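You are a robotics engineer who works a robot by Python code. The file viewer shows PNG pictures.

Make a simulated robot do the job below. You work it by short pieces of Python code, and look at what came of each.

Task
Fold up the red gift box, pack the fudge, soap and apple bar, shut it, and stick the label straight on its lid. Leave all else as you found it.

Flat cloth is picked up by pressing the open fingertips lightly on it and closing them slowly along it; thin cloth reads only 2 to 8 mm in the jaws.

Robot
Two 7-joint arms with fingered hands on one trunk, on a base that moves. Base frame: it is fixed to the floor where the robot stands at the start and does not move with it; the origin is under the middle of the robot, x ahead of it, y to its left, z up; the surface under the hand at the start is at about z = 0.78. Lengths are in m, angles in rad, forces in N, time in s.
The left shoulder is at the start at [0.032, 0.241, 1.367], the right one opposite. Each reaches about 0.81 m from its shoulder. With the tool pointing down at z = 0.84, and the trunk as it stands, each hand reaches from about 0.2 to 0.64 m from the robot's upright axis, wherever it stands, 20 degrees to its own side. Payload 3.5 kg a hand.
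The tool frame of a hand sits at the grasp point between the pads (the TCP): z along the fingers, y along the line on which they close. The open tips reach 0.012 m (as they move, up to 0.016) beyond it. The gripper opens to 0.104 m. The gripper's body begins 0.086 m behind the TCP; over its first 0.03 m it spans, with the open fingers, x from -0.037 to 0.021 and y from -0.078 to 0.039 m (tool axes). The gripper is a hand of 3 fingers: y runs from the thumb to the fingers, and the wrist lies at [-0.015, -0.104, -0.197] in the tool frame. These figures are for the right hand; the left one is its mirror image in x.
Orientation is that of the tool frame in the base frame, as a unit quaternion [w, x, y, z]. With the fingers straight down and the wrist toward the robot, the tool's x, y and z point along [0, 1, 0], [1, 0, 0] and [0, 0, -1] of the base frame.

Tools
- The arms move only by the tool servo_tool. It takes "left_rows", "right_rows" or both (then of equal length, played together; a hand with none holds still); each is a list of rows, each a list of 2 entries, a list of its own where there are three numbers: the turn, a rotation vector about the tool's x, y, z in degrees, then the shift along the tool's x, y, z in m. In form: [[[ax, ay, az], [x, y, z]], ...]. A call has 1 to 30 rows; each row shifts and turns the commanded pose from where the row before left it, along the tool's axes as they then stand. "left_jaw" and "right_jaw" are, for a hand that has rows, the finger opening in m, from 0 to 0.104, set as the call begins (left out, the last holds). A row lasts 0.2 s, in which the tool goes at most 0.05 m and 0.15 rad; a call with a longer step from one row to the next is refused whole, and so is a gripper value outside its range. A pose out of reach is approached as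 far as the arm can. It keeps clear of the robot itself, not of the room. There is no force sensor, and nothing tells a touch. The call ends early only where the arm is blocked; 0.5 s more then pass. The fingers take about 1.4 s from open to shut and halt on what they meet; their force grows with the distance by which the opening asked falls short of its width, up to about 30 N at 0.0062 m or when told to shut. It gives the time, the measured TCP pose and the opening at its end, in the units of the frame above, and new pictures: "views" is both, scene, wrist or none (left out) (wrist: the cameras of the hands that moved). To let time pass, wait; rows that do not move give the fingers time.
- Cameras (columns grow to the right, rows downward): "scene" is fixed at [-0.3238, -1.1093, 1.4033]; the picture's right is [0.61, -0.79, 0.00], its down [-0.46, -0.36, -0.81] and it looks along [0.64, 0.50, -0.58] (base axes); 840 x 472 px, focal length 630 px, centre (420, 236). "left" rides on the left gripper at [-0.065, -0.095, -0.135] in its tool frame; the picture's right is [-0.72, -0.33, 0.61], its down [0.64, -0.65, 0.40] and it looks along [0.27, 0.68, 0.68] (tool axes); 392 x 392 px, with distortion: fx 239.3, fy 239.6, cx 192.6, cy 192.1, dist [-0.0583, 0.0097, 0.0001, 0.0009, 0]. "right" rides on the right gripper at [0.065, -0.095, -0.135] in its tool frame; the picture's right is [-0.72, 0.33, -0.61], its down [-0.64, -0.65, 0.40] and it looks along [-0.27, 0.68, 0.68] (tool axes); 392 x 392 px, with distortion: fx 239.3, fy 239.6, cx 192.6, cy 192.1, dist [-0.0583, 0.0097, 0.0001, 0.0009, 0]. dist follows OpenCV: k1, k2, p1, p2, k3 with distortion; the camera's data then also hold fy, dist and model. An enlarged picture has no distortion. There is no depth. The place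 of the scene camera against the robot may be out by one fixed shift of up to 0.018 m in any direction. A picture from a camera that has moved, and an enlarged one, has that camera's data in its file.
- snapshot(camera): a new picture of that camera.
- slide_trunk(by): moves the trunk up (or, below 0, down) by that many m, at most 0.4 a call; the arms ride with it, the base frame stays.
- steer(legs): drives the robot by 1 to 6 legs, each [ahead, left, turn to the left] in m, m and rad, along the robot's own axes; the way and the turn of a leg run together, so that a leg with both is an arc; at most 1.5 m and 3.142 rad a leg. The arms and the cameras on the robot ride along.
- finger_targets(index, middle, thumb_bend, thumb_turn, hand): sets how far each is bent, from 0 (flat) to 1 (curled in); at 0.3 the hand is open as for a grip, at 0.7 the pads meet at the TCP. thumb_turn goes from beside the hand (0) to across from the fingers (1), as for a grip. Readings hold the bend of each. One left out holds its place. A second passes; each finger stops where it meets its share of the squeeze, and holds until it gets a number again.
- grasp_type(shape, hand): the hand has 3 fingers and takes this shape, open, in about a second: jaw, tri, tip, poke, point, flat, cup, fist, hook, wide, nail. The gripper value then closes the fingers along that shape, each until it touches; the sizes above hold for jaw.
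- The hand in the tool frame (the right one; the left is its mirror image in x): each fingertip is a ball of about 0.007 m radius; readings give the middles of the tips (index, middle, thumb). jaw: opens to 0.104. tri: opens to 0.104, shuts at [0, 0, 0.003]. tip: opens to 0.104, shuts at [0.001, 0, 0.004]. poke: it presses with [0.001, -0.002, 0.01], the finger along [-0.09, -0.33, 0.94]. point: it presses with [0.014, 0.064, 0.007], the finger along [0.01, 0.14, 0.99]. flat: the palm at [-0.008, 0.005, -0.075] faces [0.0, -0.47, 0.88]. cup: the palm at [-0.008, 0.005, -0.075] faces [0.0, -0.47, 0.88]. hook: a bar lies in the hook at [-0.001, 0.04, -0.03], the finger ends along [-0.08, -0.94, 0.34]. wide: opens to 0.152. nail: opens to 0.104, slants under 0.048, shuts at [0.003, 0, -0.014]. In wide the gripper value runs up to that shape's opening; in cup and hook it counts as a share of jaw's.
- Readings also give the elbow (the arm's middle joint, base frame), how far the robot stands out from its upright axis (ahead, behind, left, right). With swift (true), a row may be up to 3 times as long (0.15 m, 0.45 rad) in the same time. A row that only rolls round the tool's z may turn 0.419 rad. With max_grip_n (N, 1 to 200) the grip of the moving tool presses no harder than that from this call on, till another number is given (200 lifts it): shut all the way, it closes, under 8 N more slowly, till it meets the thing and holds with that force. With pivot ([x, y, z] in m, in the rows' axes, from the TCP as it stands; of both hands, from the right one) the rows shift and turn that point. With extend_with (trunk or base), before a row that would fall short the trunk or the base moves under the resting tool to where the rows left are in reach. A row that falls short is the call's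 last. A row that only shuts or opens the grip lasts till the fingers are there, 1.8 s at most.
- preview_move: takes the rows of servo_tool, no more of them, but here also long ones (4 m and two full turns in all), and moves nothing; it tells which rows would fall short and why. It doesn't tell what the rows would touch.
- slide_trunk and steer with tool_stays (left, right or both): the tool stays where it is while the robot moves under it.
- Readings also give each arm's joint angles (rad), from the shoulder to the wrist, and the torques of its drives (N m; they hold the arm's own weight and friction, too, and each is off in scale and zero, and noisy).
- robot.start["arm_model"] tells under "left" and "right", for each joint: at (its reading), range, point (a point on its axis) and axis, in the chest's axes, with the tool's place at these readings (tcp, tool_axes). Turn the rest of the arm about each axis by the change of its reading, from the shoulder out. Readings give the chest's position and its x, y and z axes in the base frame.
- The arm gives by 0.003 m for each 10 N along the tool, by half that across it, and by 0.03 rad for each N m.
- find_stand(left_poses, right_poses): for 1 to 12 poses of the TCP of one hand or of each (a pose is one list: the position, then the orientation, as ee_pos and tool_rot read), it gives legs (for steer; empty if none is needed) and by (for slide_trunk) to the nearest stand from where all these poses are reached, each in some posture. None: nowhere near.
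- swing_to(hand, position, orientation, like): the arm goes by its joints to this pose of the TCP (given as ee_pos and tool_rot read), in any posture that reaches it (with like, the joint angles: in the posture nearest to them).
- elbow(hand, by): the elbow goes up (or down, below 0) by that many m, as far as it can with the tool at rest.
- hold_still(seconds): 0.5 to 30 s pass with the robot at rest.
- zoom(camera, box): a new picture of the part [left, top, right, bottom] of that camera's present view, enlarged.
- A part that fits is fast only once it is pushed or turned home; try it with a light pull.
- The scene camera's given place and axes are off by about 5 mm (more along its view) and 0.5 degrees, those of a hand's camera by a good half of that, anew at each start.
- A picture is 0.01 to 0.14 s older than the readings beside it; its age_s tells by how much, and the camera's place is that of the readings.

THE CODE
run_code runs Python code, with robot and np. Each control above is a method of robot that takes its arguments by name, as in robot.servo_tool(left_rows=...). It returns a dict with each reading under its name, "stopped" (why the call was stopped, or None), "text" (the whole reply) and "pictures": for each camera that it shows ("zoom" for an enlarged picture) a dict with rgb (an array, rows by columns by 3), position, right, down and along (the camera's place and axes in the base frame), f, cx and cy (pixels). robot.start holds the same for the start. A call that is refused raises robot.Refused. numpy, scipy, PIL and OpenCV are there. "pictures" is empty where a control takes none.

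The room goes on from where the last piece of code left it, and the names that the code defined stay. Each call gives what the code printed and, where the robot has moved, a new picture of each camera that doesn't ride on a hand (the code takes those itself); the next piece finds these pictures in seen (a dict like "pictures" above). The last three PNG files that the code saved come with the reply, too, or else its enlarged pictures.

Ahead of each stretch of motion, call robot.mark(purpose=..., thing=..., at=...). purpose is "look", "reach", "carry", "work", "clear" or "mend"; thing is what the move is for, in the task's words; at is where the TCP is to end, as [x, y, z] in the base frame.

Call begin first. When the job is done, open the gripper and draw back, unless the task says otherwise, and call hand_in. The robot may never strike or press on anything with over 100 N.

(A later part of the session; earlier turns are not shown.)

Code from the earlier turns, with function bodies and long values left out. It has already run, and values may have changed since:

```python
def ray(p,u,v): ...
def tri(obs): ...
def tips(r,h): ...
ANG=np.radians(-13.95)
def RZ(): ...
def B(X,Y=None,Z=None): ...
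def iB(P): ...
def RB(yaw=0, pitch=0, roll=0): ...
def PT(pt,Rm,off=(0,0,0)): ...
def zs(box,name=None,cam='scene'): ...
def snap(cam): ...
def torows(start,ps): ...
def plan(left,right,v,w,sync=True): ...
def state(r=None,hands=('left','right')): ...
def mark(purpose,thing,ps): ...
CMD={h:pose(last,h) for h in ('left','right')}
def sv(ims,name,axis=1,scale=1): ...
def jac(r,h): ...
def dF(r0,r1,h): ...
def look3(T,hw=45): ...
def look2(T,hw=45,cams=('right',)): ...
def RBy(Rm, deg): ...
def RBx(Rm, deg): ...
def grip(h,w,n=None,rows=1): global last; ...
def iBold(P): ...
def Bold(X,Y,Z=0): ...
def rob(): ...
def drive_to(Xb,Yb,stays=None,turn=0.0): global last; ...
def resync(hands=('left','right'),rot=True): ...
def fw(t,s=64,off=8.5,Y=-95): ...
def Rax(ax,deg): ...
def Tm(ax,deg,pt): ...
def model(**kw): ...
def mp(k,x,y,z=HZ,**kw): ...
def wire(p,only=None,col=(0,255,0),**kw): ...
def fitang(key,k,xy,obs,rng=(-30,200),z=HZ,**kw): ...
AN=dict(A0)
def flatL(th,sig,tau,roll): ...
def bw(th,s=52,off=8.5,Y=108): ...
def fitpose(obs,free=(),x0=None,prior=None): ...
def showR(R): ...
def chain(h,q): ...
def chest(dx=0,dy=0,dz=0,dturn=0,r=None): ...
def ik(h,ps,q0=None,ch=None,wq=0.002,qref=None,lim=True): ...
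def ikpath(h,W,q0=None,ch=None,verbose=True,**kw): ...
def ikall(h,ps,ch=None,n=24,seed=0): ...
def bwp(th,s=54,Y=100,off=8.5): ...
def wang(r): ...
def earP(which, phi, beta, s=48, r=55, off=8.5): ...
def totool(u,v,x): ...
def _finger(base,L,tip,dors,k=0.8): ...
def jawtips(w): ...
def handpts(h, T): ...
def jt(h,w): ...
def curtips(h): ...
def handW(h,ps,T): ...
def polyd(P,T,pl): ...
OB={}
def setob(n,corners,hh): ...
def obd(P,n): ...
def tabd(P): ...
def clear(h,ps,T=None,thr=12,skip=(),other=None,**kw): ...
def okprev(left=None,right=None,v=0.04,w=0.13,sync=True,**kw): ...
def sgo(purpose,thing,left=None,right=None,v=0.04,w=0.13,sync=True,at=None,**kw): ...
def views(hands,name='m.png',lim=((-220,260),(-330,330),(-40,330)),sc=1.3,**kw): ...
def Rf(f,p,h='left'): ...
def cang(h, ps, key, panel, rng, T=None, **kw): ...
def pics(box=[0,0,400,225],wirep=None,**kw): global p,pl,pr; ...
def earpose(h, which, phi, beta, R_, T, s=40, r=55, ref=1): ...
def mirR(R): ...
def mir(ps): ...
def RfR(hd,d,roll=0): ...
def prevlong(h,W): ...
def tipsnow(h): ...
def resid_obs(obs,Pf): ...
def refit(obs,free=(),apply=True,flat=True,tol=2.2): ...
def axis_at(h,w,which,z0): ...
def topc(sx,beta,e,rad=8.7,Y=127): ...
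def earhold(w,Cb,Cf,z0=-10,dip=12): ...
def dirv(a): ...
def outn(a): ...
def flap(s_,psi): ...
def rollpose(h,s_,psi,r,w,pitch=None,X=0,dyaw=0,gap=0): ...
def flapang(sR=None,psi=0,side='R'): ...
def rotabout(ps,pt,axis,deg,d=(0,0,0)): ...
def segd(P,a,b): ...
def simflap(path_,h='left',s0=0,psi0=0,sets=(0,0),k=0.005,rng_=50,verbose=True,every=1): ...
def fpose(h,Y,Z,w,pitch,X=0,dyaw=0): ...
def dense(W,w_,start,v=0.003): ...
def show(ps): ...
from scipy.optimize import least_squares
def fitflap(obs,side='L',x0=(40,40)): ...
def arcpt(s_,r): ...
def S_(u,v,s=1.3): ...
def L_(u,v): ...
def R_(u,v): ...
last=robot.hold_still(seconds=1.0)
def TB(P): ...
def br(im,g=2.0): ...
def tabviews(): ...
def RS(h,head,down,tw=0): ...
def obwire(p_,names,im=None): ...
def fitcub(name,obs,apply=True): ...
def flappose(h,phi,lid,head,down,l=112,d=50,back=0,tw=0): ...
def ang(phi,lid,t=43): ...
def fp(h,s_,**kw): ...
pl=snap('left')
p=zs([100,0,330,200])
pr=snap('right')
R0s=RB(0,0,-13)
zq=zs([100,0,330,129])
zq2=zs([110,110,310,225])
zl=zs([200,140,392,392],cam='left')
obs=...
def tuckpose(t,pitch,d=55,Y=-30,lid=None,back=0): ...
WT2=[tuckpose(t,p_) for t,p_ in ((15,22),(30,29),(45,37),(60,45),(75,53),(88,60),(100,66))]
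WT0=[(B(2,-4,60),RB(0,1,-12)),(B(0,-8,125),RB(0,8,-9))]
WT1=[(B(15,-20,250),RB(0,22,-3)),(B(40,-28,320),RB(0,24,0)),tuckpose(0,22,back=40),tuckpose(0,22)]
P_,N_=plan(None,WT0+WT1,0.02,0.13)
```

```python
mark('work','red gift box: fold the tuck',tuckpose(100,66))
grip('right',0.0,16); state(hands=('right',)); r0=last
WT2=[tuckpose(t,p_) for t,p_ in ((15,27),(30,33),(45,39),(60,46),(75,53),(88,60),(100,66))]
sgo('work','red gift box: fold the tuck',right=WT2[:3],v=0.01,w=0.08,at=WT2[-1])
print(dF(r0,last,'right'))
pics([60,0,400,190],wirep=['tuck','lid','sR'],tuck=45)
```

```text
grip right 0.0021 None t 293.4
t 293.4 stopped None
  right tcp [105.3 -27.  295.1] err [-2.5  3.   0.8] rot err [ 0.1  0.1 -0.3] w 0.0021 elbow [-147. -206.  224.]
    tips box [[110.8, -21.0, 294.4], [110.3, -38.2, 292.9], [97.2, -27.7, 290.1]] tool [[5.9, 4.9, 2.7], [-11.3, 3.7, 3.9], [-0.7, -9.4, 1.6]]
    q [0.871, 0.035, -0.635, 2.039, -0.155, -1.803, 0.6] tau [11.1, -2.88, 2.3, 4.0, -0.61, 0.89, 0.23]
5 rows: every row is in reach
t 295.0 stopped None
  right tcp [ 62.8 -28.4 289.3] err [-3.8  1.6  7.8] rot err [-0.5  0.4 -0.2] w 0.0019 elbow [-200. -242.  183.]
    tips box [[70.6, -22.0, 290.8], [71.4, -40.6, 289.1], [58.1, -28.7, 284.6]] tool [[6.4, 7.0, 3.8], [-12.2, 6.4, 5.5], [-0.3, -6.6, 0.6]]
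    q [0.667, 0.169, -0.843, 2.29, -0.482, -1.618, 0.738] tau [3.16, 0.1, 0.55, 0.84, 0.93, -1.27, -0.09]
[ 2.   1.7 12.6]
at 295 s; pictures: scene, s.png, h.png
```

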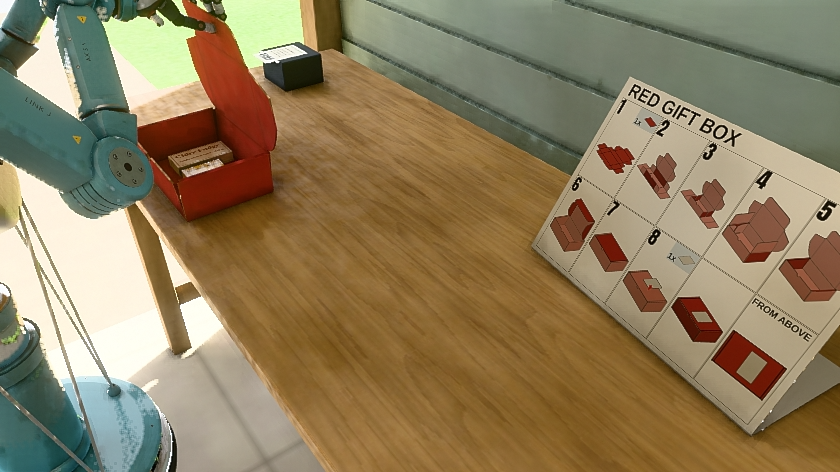

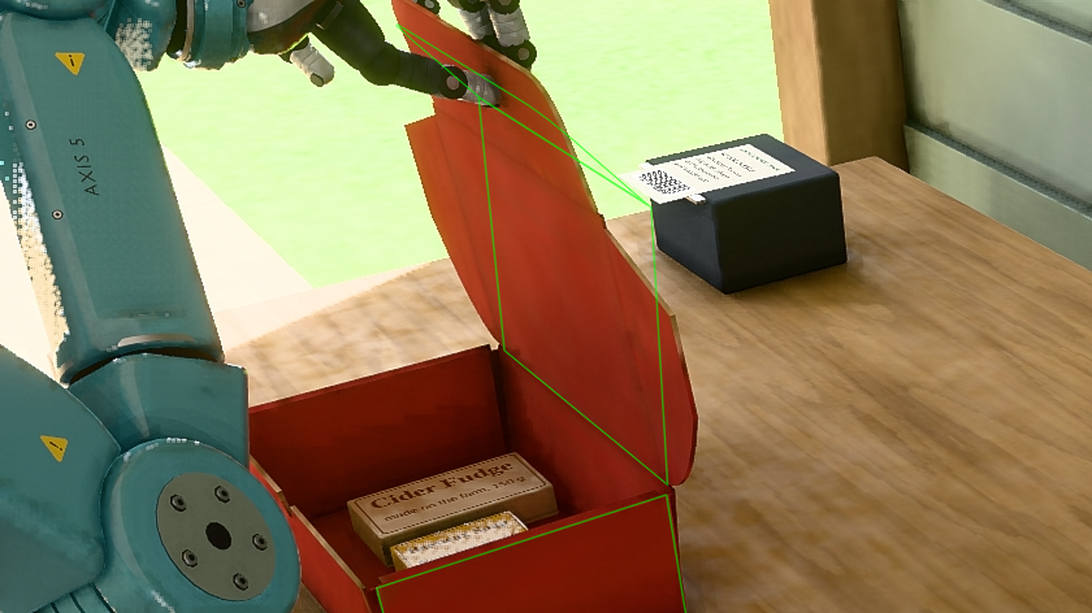

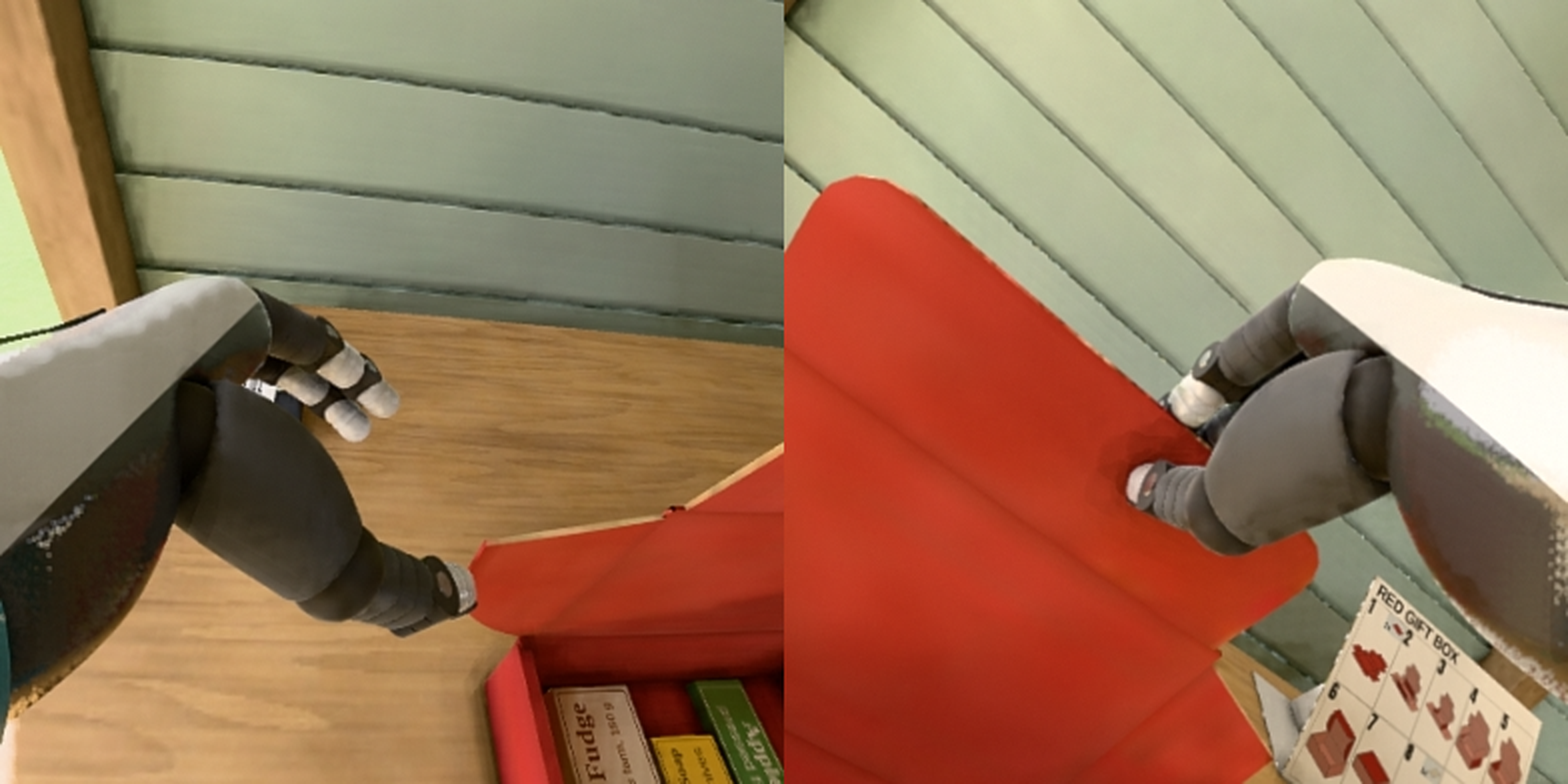

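```python
zq=zs([150,0,310,90]); zr=snap('right')
from scipy.optimize import minimize
def edgefit(obs,free):
    # obs: (pic,uv,panel,xy)
    def res(x):
        a=dict(zip(free,x)); o=[]
        for p_,uv,k,xy in obs: o+=list(np.cross(ray(p_,*uv),B(mp(k,xy[0],xy[1],xy[2],**a))-p_['position'])*1000)
        return o
    s=least_squares(res,[AN[k] for k in free]); print(dict(zip(free,s.x.round(1).tolist())),'rms',np.sqrt(np.mean(s.fun**2)).round(2)); return dict(zip(free,s.x))
a=edgefit([(p,S_(405,126),'lL',(286,182,2.8)),(pl,L_(670,512),'lid',(317,114,2.8)),(pl,L_(485,545),'lL',(286,182,2.8)),(pr,R_(1220,655),'lid',(317,-114,2.8)),(pr,R_(1317,560),'tuck',(383,-103,2.8)),(pr,R_(825,192),'tuck',(383,103,2.8))],['lid','tuck'])
sv([wire(p,only=['lid','tuck','lL','lR'],**a)],'s.png',scale=1.3); sv([wire(pl,only=['lid','tuck'],**a),wire(pr,only=['lid','tuck'],**a)],'h.png',scale=2)
T_=iB(tips(last,'right')); M_=np.linalg.inv(model(**{**AN,**a})['tuck'][0]); print((np.c_[T_,np.ones(3)]@M_.T)[:,:3].round(1))
```

```text
{'lid': 8.7, 'tuck': 15.8} rms 2.17
[[370.7 -22.   -8.6]
 [368.8 -40.6  -8.8]
 [369.  -28.7   5.2]]
at 295 s; pictures: s.png, h.png
```

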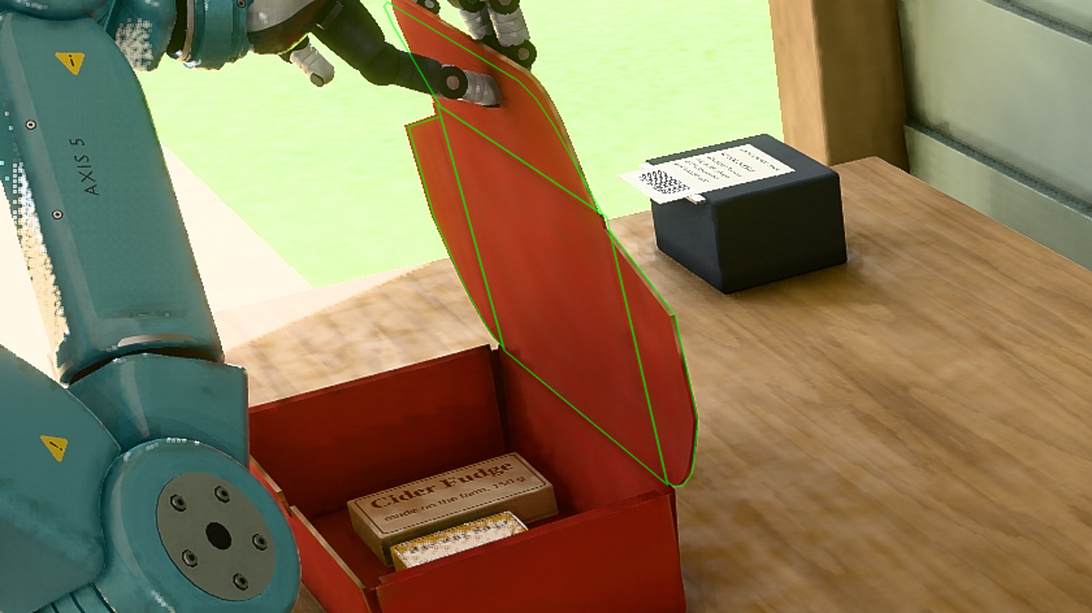

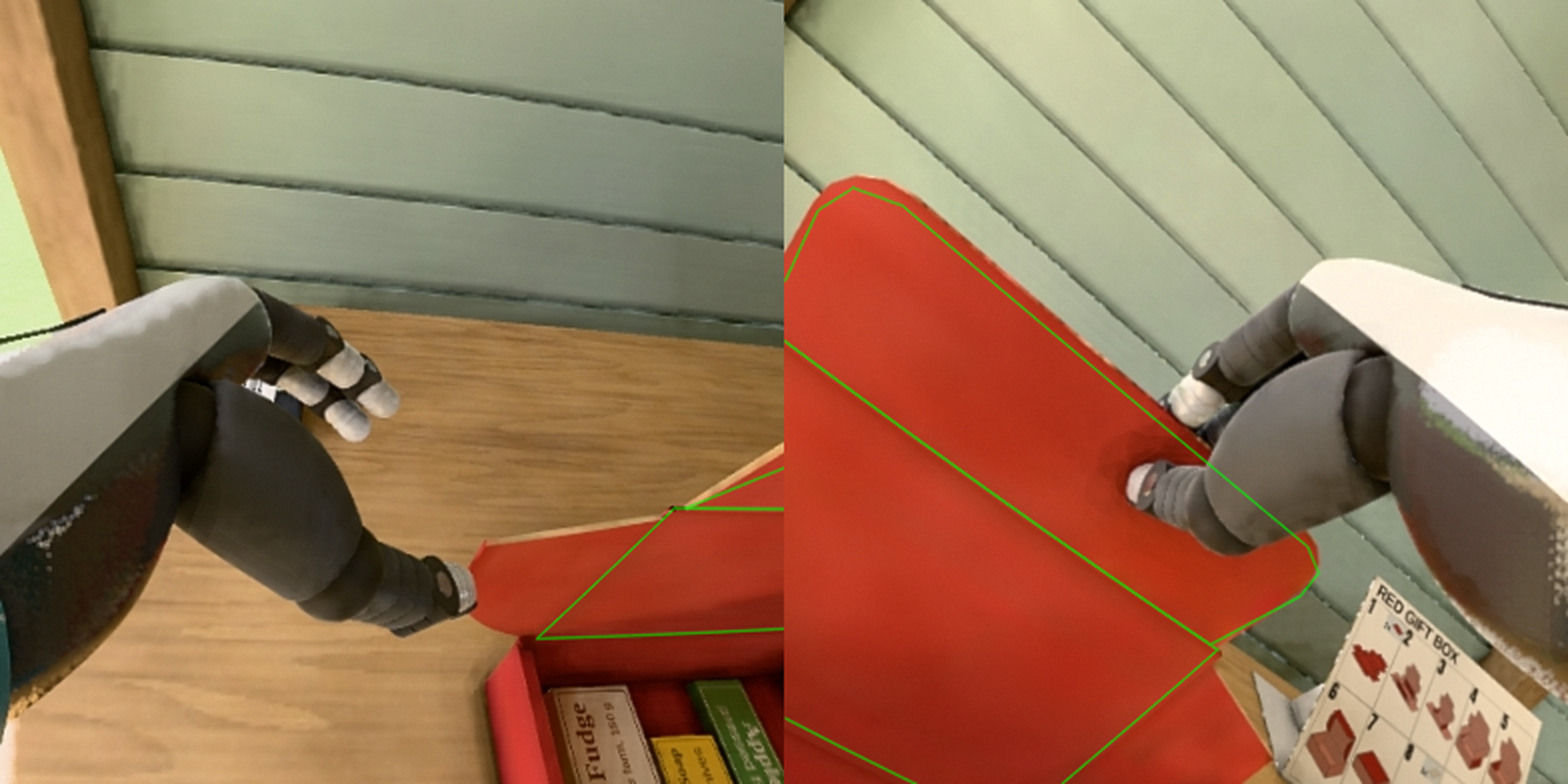

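```python
WT2=[tuckpose(t,p_,d=53) for t,p_ in ((60,50),(75,56),(88,62),(100,68))]
sgo('work','red gift box: fold the tuck',right=WT2[:1],rj=0.0,v=0.004,w=0.06,at=WT2[-1],max_grip_n=26)
print(dF(r0,last,'right'))
pics([60,0,400,190],wirep=['tuck','lid','sR'],tuck=55,lid=0)
```

```text
4 rows: every row is in reach
t 296.0 stopped None
  right tcp [ 53.4 -28.  279.4] err [-4.5  2.  10. ] rot err [-0.9  0.3  0.1] w 0.0006 elbow [-230. -271.  169.]
    tips box [[61.8, -21.4, 282.9], [62.5, -42.0, 280.6], [52.0, -27.0, 277.3]] tool [[6.6, 8.0, 4.4], [-14.0, 6.7, 6.2], [1.0, -2.5, 0.2]]
    q [0.571, 0.265, -0.97, 2.295, -0.745, -1.438, 0.902] tau [0.51, 1.34, -0.2, -0.68, 1.93, -1.83, -0.11]
[ 3.9  3.  17. ]
at 296 s; pictures: scene, s.png, h.png
```

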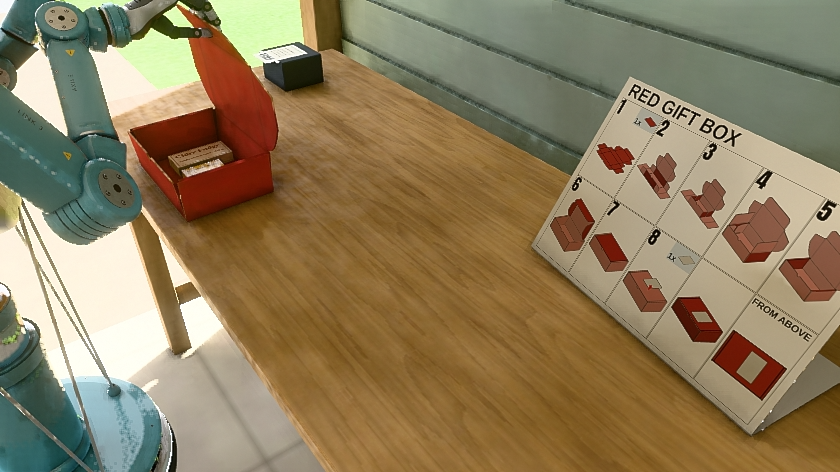

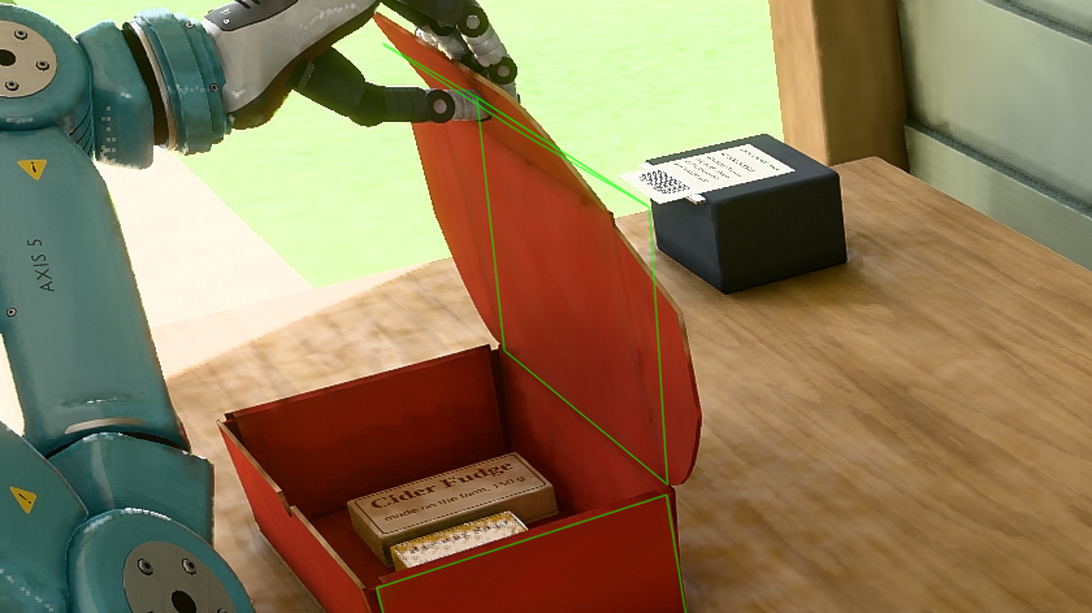

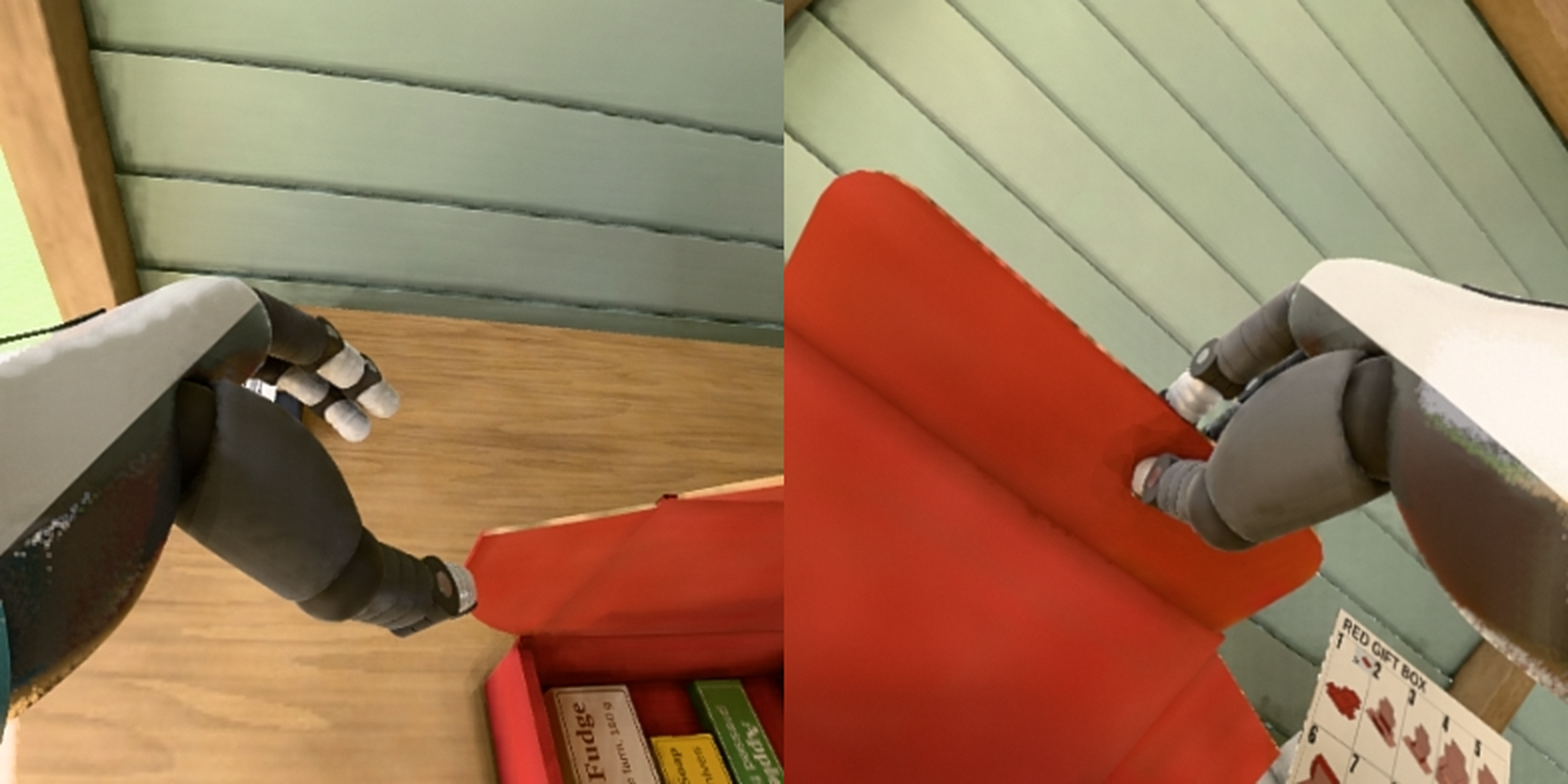

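```python
WT2=[tuckpose(t,p_,d=50,lid=1) for t,p_ in ((72,56),(86,62),(100,68))]
sgo('work','red gift box: fold the tuck',right=WT2,v=0.007,w=0.06,at=WT2[-1])
print(dF(r0,last,'right'))
pics([60,0,400,190],wirep=['tuck','lid','sR'],tuck=95,lid=1)
```

```text
6 rows: every row is in reach
t 297.9 stopped None
  right tcp [ 43.8 -28.  239.6] err [-3.2  2.   6.6] rot err [-1.2  0.4 -0.2] w 0.0006 elbow [-270. -303.  159.]
    tips box [[49.7, -22.0, 244.3], [51.2, -42.6, 245.5], [42.6, -28.6, 233.3]] tool [[6.0, 6.5, 3.9], [-14.6, 8.1, 4.7], [-0.6, -6.3, 1.1]]
    q [0.429, 0.382, -1.119, 2.096, -1.309, -1.206, 1.367] tau [1.16, 0.22, 1.01, 1.52, 1.59, -0.83, 0.12]
[ 9.5  6.6 13. ]
at 298 s; pictures: scene, s.png, h.png
```

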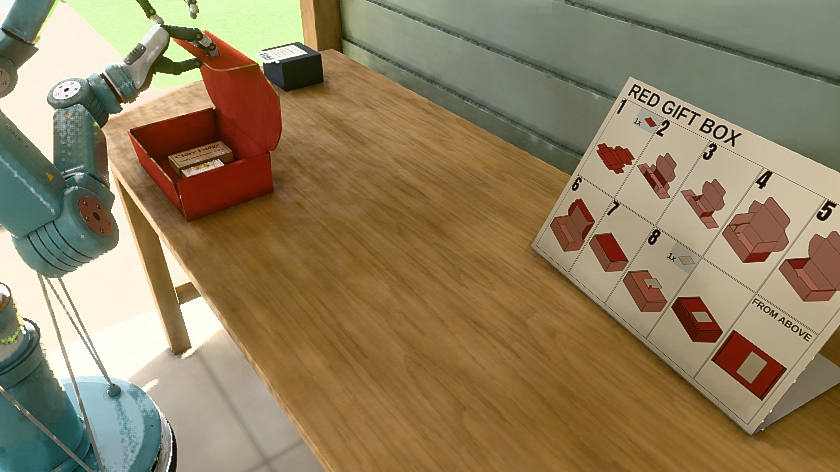

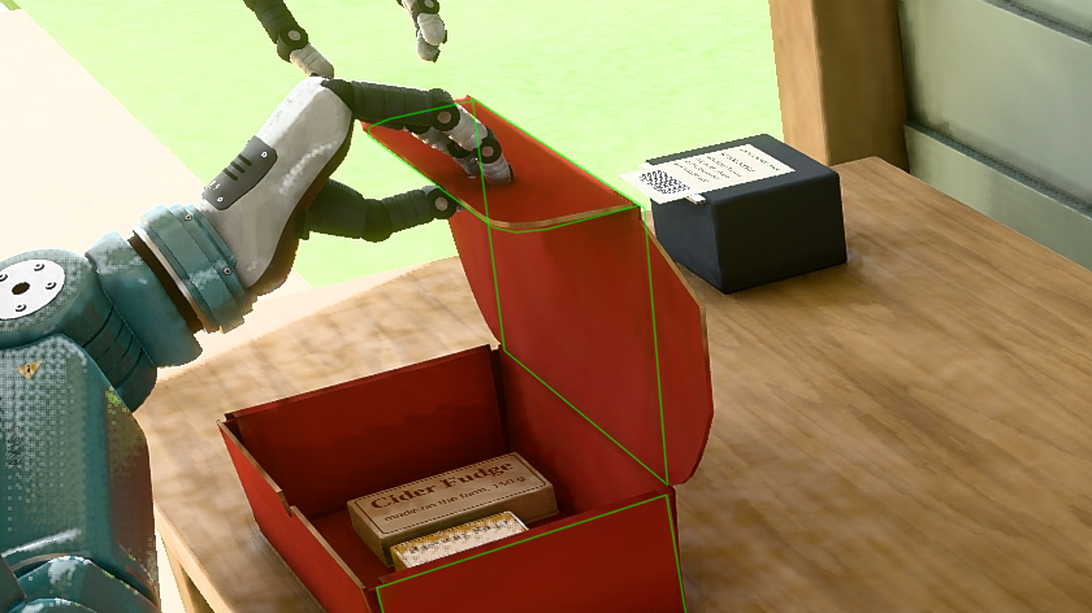

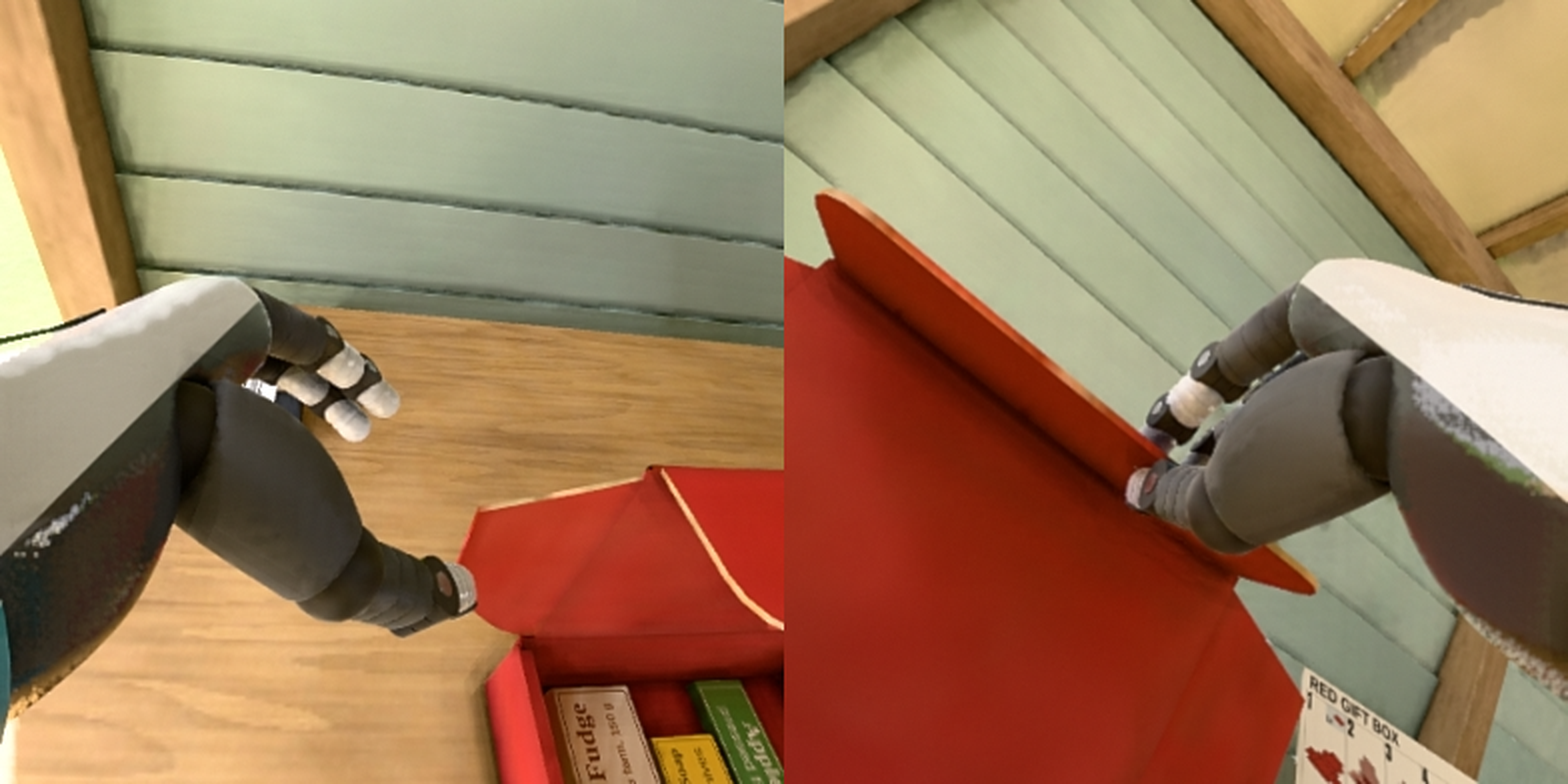

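```python
W=[tuckpose(118,77,d=50,lid=1)]
back=[tuckpose(95,68,d=50,lid=1),tuckpose(62,52,d=50,lid=1)]
_=ikpath('right',W+back)
sgo('work','red gift box: fold the tuck',right=W,v=0.006,w=0.06)
print(dF(r0,last,'right'))
p0=zs([60,0,400,190]); sv([wire(p0,only=['tuck','lid'],tuck=108,lid=2)],'z.png')
sgo('clear','red gift box: tuck of the lid',right=back,rj=0.04,v=0.014,w=0.12)
pics([60,0,400,190],wirep=['tuck','lid','sR'],tuck=52,lid=1)
```

```text
q [ 0.45  0.39 -1.19  1.91 -1.53 -1.24  1.62] e 0.0 elbow [-266. -306.  162.] wrist [-165.  -45.  160.]
 q [ 0.46  0.39 -1.14  2.1  -1.27 -1.25  1.36] e 0.0 elbow [-262. -306.  164.] wrist [-175.  -45.  214.]
 q [ 0.58  0.32 -1.04  2.27 -0.79 -1.43  1.  ] e 0.0 elbow [-225. -286.  175.] wrist [-165.  -45.  305.]
3 rows: every row is in reach
t 299.0 stopped None
  right tcp [ 48.7 -28.9 227.4] err [-2.2  1.1 10.1] rot err [-1.9 -0.   0.6] w 0.0014 elbow [-269. -304.  159.]
    tips box [[54.1, -22.4, 233.9], [55.9, -37.3, 235.5], [49.1, -28.0, 221.2]] tool [[6.6, 7.4, 4.1], [-8.3, 9.4, 5.5], [0.8, -6.0, 1.6]]
    q [0.435, 0.382, -1.164, 1.913, -1.573, -1.225, 1.632] tau [-0.72, 1.31, -0.93, 0.29, 2.79, 0.26, -0.04]
[ 8.7  5.  18.8]
4 rows: every row is in reach
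t 300.3 stopped None
  right tcp [ 54.7 -30.7 265.8] err [-0.2 -0.7  0.3] rot err [ 0.   0.1 -0.4] w 0.0384 elbow [-243. -273.  161.]
    tips box [[76.1, -25.3, 288.2], [74.6, -40.2, 284.5], [40.5, -30.5, 243.0]] tool [[5.2, 30.8, 3.0], [-9.7, 26.9, 4.1], [0.4, -26.7, 2.8]]
    q [0.508, 0.281, -0.965, 2.274, -0.806, -1.365, 0.932] tau [7.7, -2.48, 2.52, 4.58, -0.68, 0.47, 0.13]
at 300 s; pictures: scene, z.png, s.png, h.png
```

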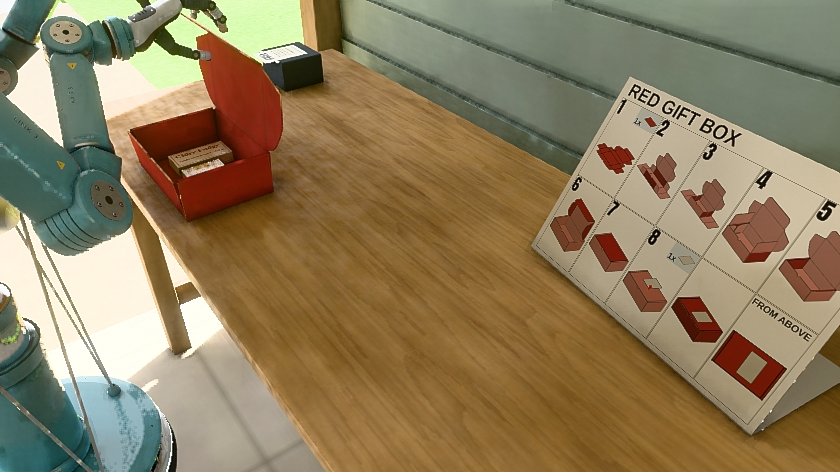

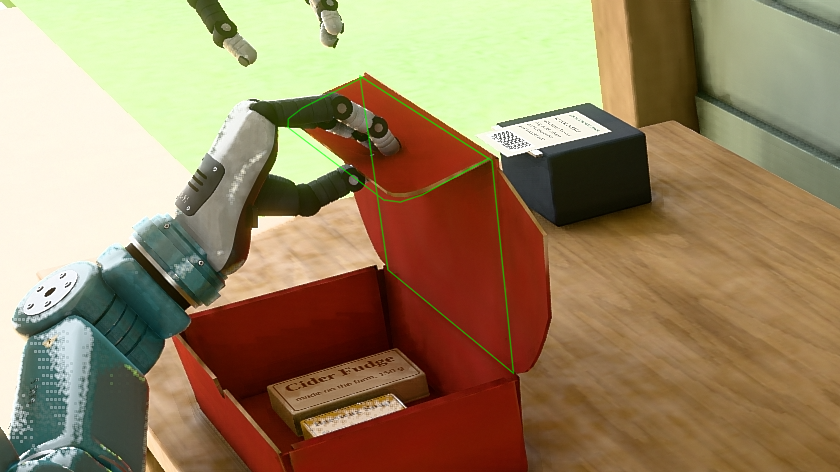

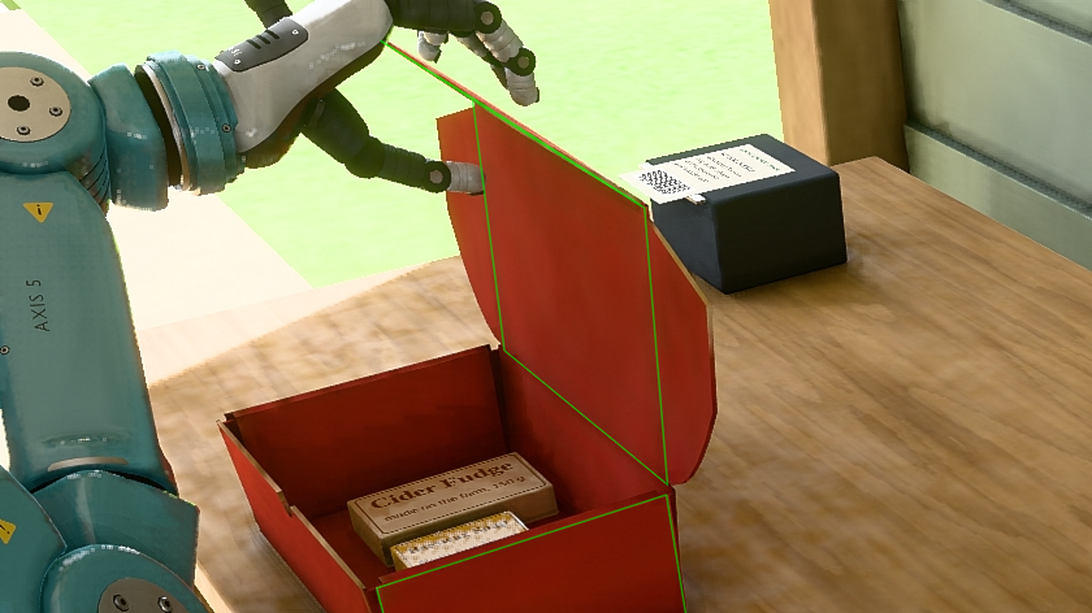

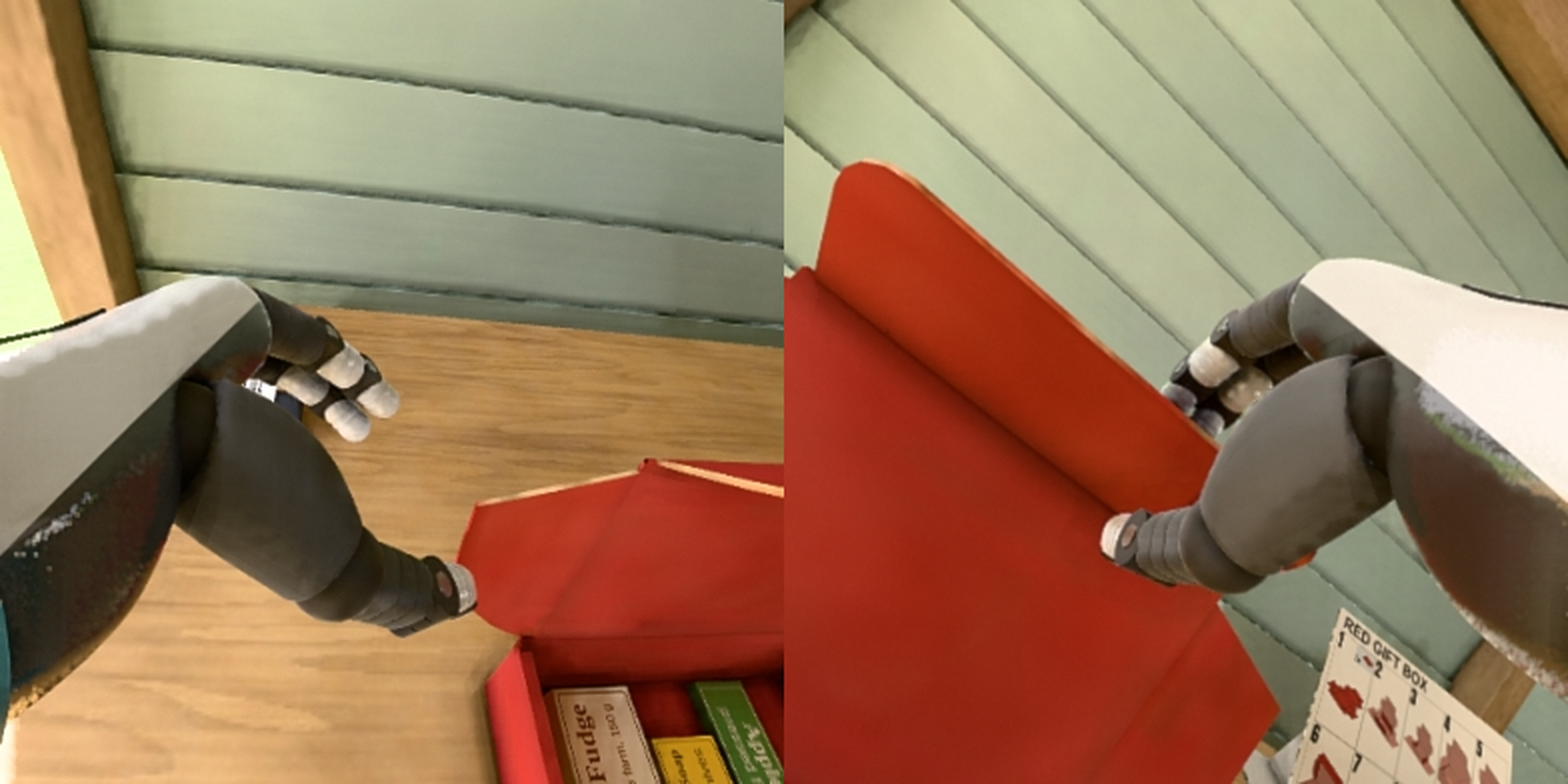

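```python
AN['tuck']=49; AN['lid']=0.0
def fp(h,s_,back=0,pre=0,d=51,l=111):
    ps=flappose(h,*s_[:4],tw=s_[4],back=back,d=d,l=l); sg=1 if h=='left' else -1
    return (ps[0]+RZ()@np.array([0,-sg*pre/1000,0]),ps[1])
S0=(0,0,74,42,0)
WR0=[(B(22,-60,288),RB(0,48,4)),(B(25,-150,280),RB(-6,28,22)),(B(55,-225,250),RB(-13,8,40)),fp('right',S0,back=62),fp('right',S0,back=30),fp('right',S0)]
WL0=[fp('left',S0,back=30),fp('left',S0)]
P_,N_=plan(None,WR0,0.015,0.13)
print([clear('right',P_['right'][i],jt('right',0.04),thr=15) for i in range(N_)])
sgo('reach','red gift box: side flaps of the lid',right=WR0[:4],v=0.035,w=0.13,at=WR0[-1],quiet=True)
sgo('reach','red gift box: side flaps of the lid',left=WL0,right=WR0[4:],lj=0.04,v=0.02,w=0.13)
pics([60,0,400,190],wirep=['tuck','lid','lR','lL'])
sv([wire(pl,only=['lL','lid']),wire(pr,only=['lR','lid'])],'h.png',scale=2)
```

```text
[{'tuck': 'm3 1'}, {'tuck': 'm3 4'}, {'tuck': 'm3 11'}, {'tuck': 'm3 12'}, {'tuck': 'm3 11'}, {'tuck': 'i3 11'}, {'tuck': 'i3 15'}, {}, {}, {}, {}, {}, {}, {}, {}, {}, {}, {}, {}, {}, {}, {}]
10 rows: right hand would fall short: row 2, 3, 4, 5, 6, 7, 8 (row 2: joint 4 at its end (1 is at the shoulder); short by 0.003 m and 0.017 rad; another posture of the arm reaches the last pose; with extend_with the robot looks for a place from which the rows are in reach)
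right fingertips at the last pose, as now bent (base frame): [[0.316, -0.374, 1.015], [0.307, -0.382, 1.003], [0.264, -0.349, 1.012]]
Traceback (most recent call last):
  File "code221", line 10, in <module>
    sgo('reach','red gift box: side flaps of the lid',right=WR0[:4],v=0.035,w=0.13,at=WR0[-1],quiet=True)
    ~~~^^^^^^^^^^^^^^^^^^^^^^^^^^^^^^^^^^^^^^^^^^^^^^^^^^^^^^^^^^^^^^^^^^^^^^^^^^^^^^^^^^^^^^^^^^^^^^^^^^
  File "code106", line 64, in sgo
    if not okprev(left,right,v,w,sync): raise RuntimeError('not in reach')
                                        ^^^^^^^^^^^^^^^^^^^^^^^^^^^^^^^^^^
RuntimeError: not in reach
at 300 s; pictures: scene
```

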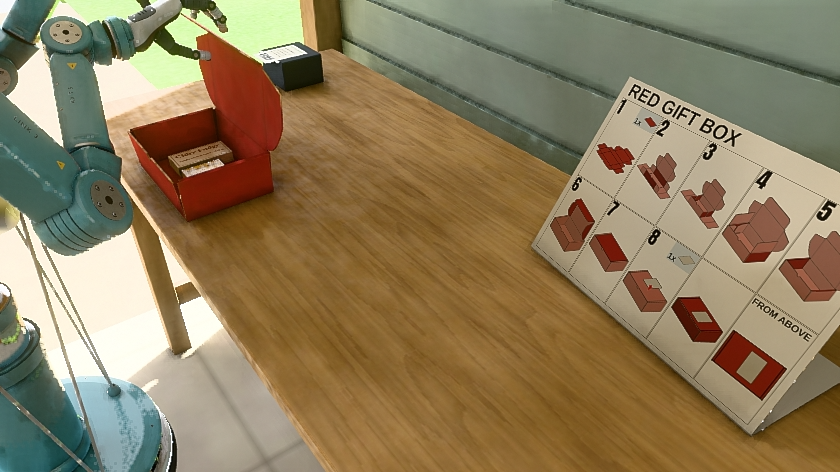

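```python
WR0=[tuckpose(50,48,d=52,Y=-65,back=4),tuckpose(50,44,d=52,Y=-140,back=6),(B(72,-215,262),RB(-8,20,26)),fp('right',S0,back=62),fp('right',S0,back=30),fp('right',S0)]
P_,N_=plan(None,WR0,0.015,0.13)
print([clear('right',P_['right'][i],jt('right',0.04),thr=15) for i in range(N_)])
okprev(right=WR0[:4],v=0.035,w=0.13)
SEQ=[((12,0,66,42,-3),3),((25,0,56,42,-6),5),((50,0,38,42,-13),5),((75,0,19,42,-21),5),((96,0,4,42,-28),5),((96,24,4,38,-28),4),((96,48,4,34,-28),3)]
FL=[fp('left',s_,pre=pr_) for s_,pr_ in SEQ]; FR=[fp('right',s_,pre=pr_) for s_,pr_ in SEQ]
WLall=[CMD['left']]*4+WL0+FL; WRall=WR0+FR
print(robot.preview_move(left_rows=torows(CMD['left'],WLall),right_rows=torows(CMD['right'],WRall))['text'])
_=ikpath('right',WRall)
```

```text
[{'tuck': 'i3 10'}, {'tuck': 'i3 15'}, {}, {}, {}, {}, {}, {}, {}, {}, {}, {}, {}, {}, {}, {}, {}, {}, {}, {}, {}, {'lR': 'i3 15'}, {}, {}]
13 rows: every row is in reach
every row is in reach
left fingertips at the last pose, as now bent (base frame): [[0.292, -0.004, 0.901], [0.283, 0.0, 0.887], [0.235, -0.059, 0.918]]
right fingertips at the last pose, as now bent (base frame): [[0.218, -0.263, 0.903], [0.208, -0.258, 0.891], [0.201, -0.209, 0.914]]
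 q [ 0.54  0.35 -0.86  2.36 -0.61 -1.42  0.86] e 0.0 elbow [-234. -297.  174.] wrist [-156.  -80.  333.]
 q [ 0.49  0.59 -0.65  2.49 -0.33 -1.4   0.87] e 0.0 elbow [-253. -367.  197.] wrist [-153. -155.  349.]
 q [ 0.4   0.68 -0.1   2.35  0.47 -1.39  0.98] e 0.0 elbow [-274. -401.  212.] wrist [-103. -270.  390.]
 q [ 0.35  0.58  0.09  2.08  0.9  -1.26  0.91] e 0.0 elbow [-283. -383.  194.] wrist [ -59. -334.  354.]
 q [ 0.34  0.52  0.02  2.07  0.82 -1.22  0.92] e 0.0 elbow [-282. -367.  184.] wrist [ -52. -311.  333.]
 q [ 0.34  0.47 -0.04  2.04  0.74 -1.18  0.91] e 0.0 elbow [-282. -351.  175.] wrist [ -46. -289.  313.]
 q [ 0.3   0.42 -0.04  2.13  0.6  -1.25  1.05] e 0.0 elbow [-290. -338.  166.] wrist [ -64. -272.  317.]
 q [ 0.27  0.35 -0.06  2.23  0.42 -1.34  1.19] e 0.0 elbow [-299. -316.  155.] wrist [ -85. -247.  321.]
 q [ 0.24  0.2  -0.13  2.34  0.12 -1.51  1.39] e 0.0 elbow [-308. -273.  141.] wrist [-112. -204.  329.]
 q [ 0.23  0.05 -0.25  2.37 -0.19 -1.63  1.58] e 0.0 elbow [-312. -223.  135.] wrist [-126. -156.  333.]
 q [ 0.22 -0.07 -0.34  2.34 -0.41 -1.67  1.73] e 0.0 elbow [-316. -185.  136.] wrist [-130. -118.  334.]
 q [-0.02  0.01 -0.42  2.44 -0.48 -1.47  1.83] e 0.0 elbow [-390. -209.  130.] wrist [-182. -120.  295.]
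 q [-0.25  0.1  -0.45  2.41 -0.59 -1.18  2.01] e 0.0 elbow [-455. -237.  142.] wrist [-220. -121.  240.]
at 300 s; pictures: scene
```

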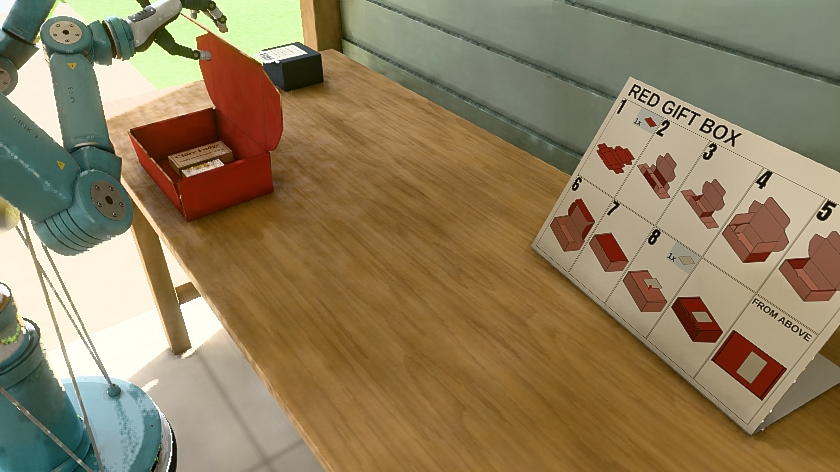

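```python
mark('reach','red gift box: side flaps of the lid',WR0[-1])
x_,y_=rob()[0]; drive_to(x_-70,y_-10,stays='both'); resync(); state()
sgo('reach','red gift box: side flaps of the lid',right=WR0[:4],v=0.035,w=0.13,at=WR0[-1],quiet=True)
sgo('reach','red gift box: side flaps of the lid',left=WL0,right=WR0[4:],lj=0.04,v=0.02,w=0.13)
pics([60,0,400,190],wirep=['tuck','lid','lR','lL'])
sv([wire(pl,only=['lL','lid']),wire(pr,only=['lR','lid'])],'h.png',scale=2)
```

```text
leg [-0.07  -0.008  0.   ]
None (array([-511.,   13.]), np.float64(1.5))
left cmd moved [-0.2  1.1 -0.5]
right cmd moved [-0.9  0.4 -1.3]
t 302.6 stopped None
  left tcp [ 83.8 225.9 242. ] err [ 0.9  0.6 -0.4] rot err [0. 0. 0.] w 0.0667 elbow [-288.  345.  195.]
    tips box [[124.5, 229.6, 243.5], [120.6, 240.9, 231.1], [45.5, 213.0, 239.5]] tool [[-6.3, 40.1, 4.7], [10.9, 39.5, 4.2], [0.7, -40.4, 2.9]]
    q [0.656, 0.3, 0.005, 1.778, 0.728, -1.361, 0.737] tau [10.71, 3.09, 1.9, 4.01, 0.3, 0.84, 0.05]
  right tcp [ 53.7 -30.1 263.7] err [-0.4 -0.5 -0.5] rot err [0. 0. 0.] w 0.0406 elbow [-276. -271.  176.]
    tips box [[73.7, -23.7, 283.1], [74.0, -41.5, 283.1], [39.0, -29.9, 240.0]] tool [[6.3, 27.6, 4.0], [-11.5, 27.7, 4.1], [0.3, -27.7, 3.0]]
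    q [0.641, 0.232, -0.897, 2.035, -0.707, -1.243, 0.988] tau [8.8, -1.98, 2.8, 5.23, -0.72, 0.5, 0.18]
13 rows: every row is in reach
4 rows: every row is in reach
t 307.0 stopped None
  left tcp [ 97.6 168.5 190.6] err [-0.2  1.  -1.3] rot err [-0.1  0.1 -0.1] w 0.0404 elbow [-293.  322.  185.]
    tips box [[124.6, 169.0, 192.2], [122.7, 180.2, 178.8], [71.2, 158.7, 188.4]] tool [[-5.9, 26.1, 4.2], [11.6, 27.4, 4.8], [0.2, -28.0, 3.0]]
    q [0.616, 0.236, -0.15, 1.693, 0.62, -1.175, 0.784] tau [11.35, 1.63, 1.92, 4.02, 0.23, 0.9, 0.03]
  right tcp [  97.3 -168.5  192.1] err [-0.4 -1.   0.2] rot err [-0.2 -0.1  0.2] w 0.0406 elbow [-292. -358.  199.]
    tips box [[125.9, -169.3, 194.1], [122.6, -180.7, 180.8], [71.4, -158.3, 190.3]] tool [[6.3, 27.6, 4.0], [-11.5, 27.7, 4.1], [0.3, -27.7, 3.0]]
    q [0.578, 0.478, -0.206, 1.749, 0.759, -1.079, 0.909] tau [9.94, 2.84, 3.23, 5.09, 0.09, 0.78, 0.12]
at 307 s; pictures: scene, s.png, h.png
```

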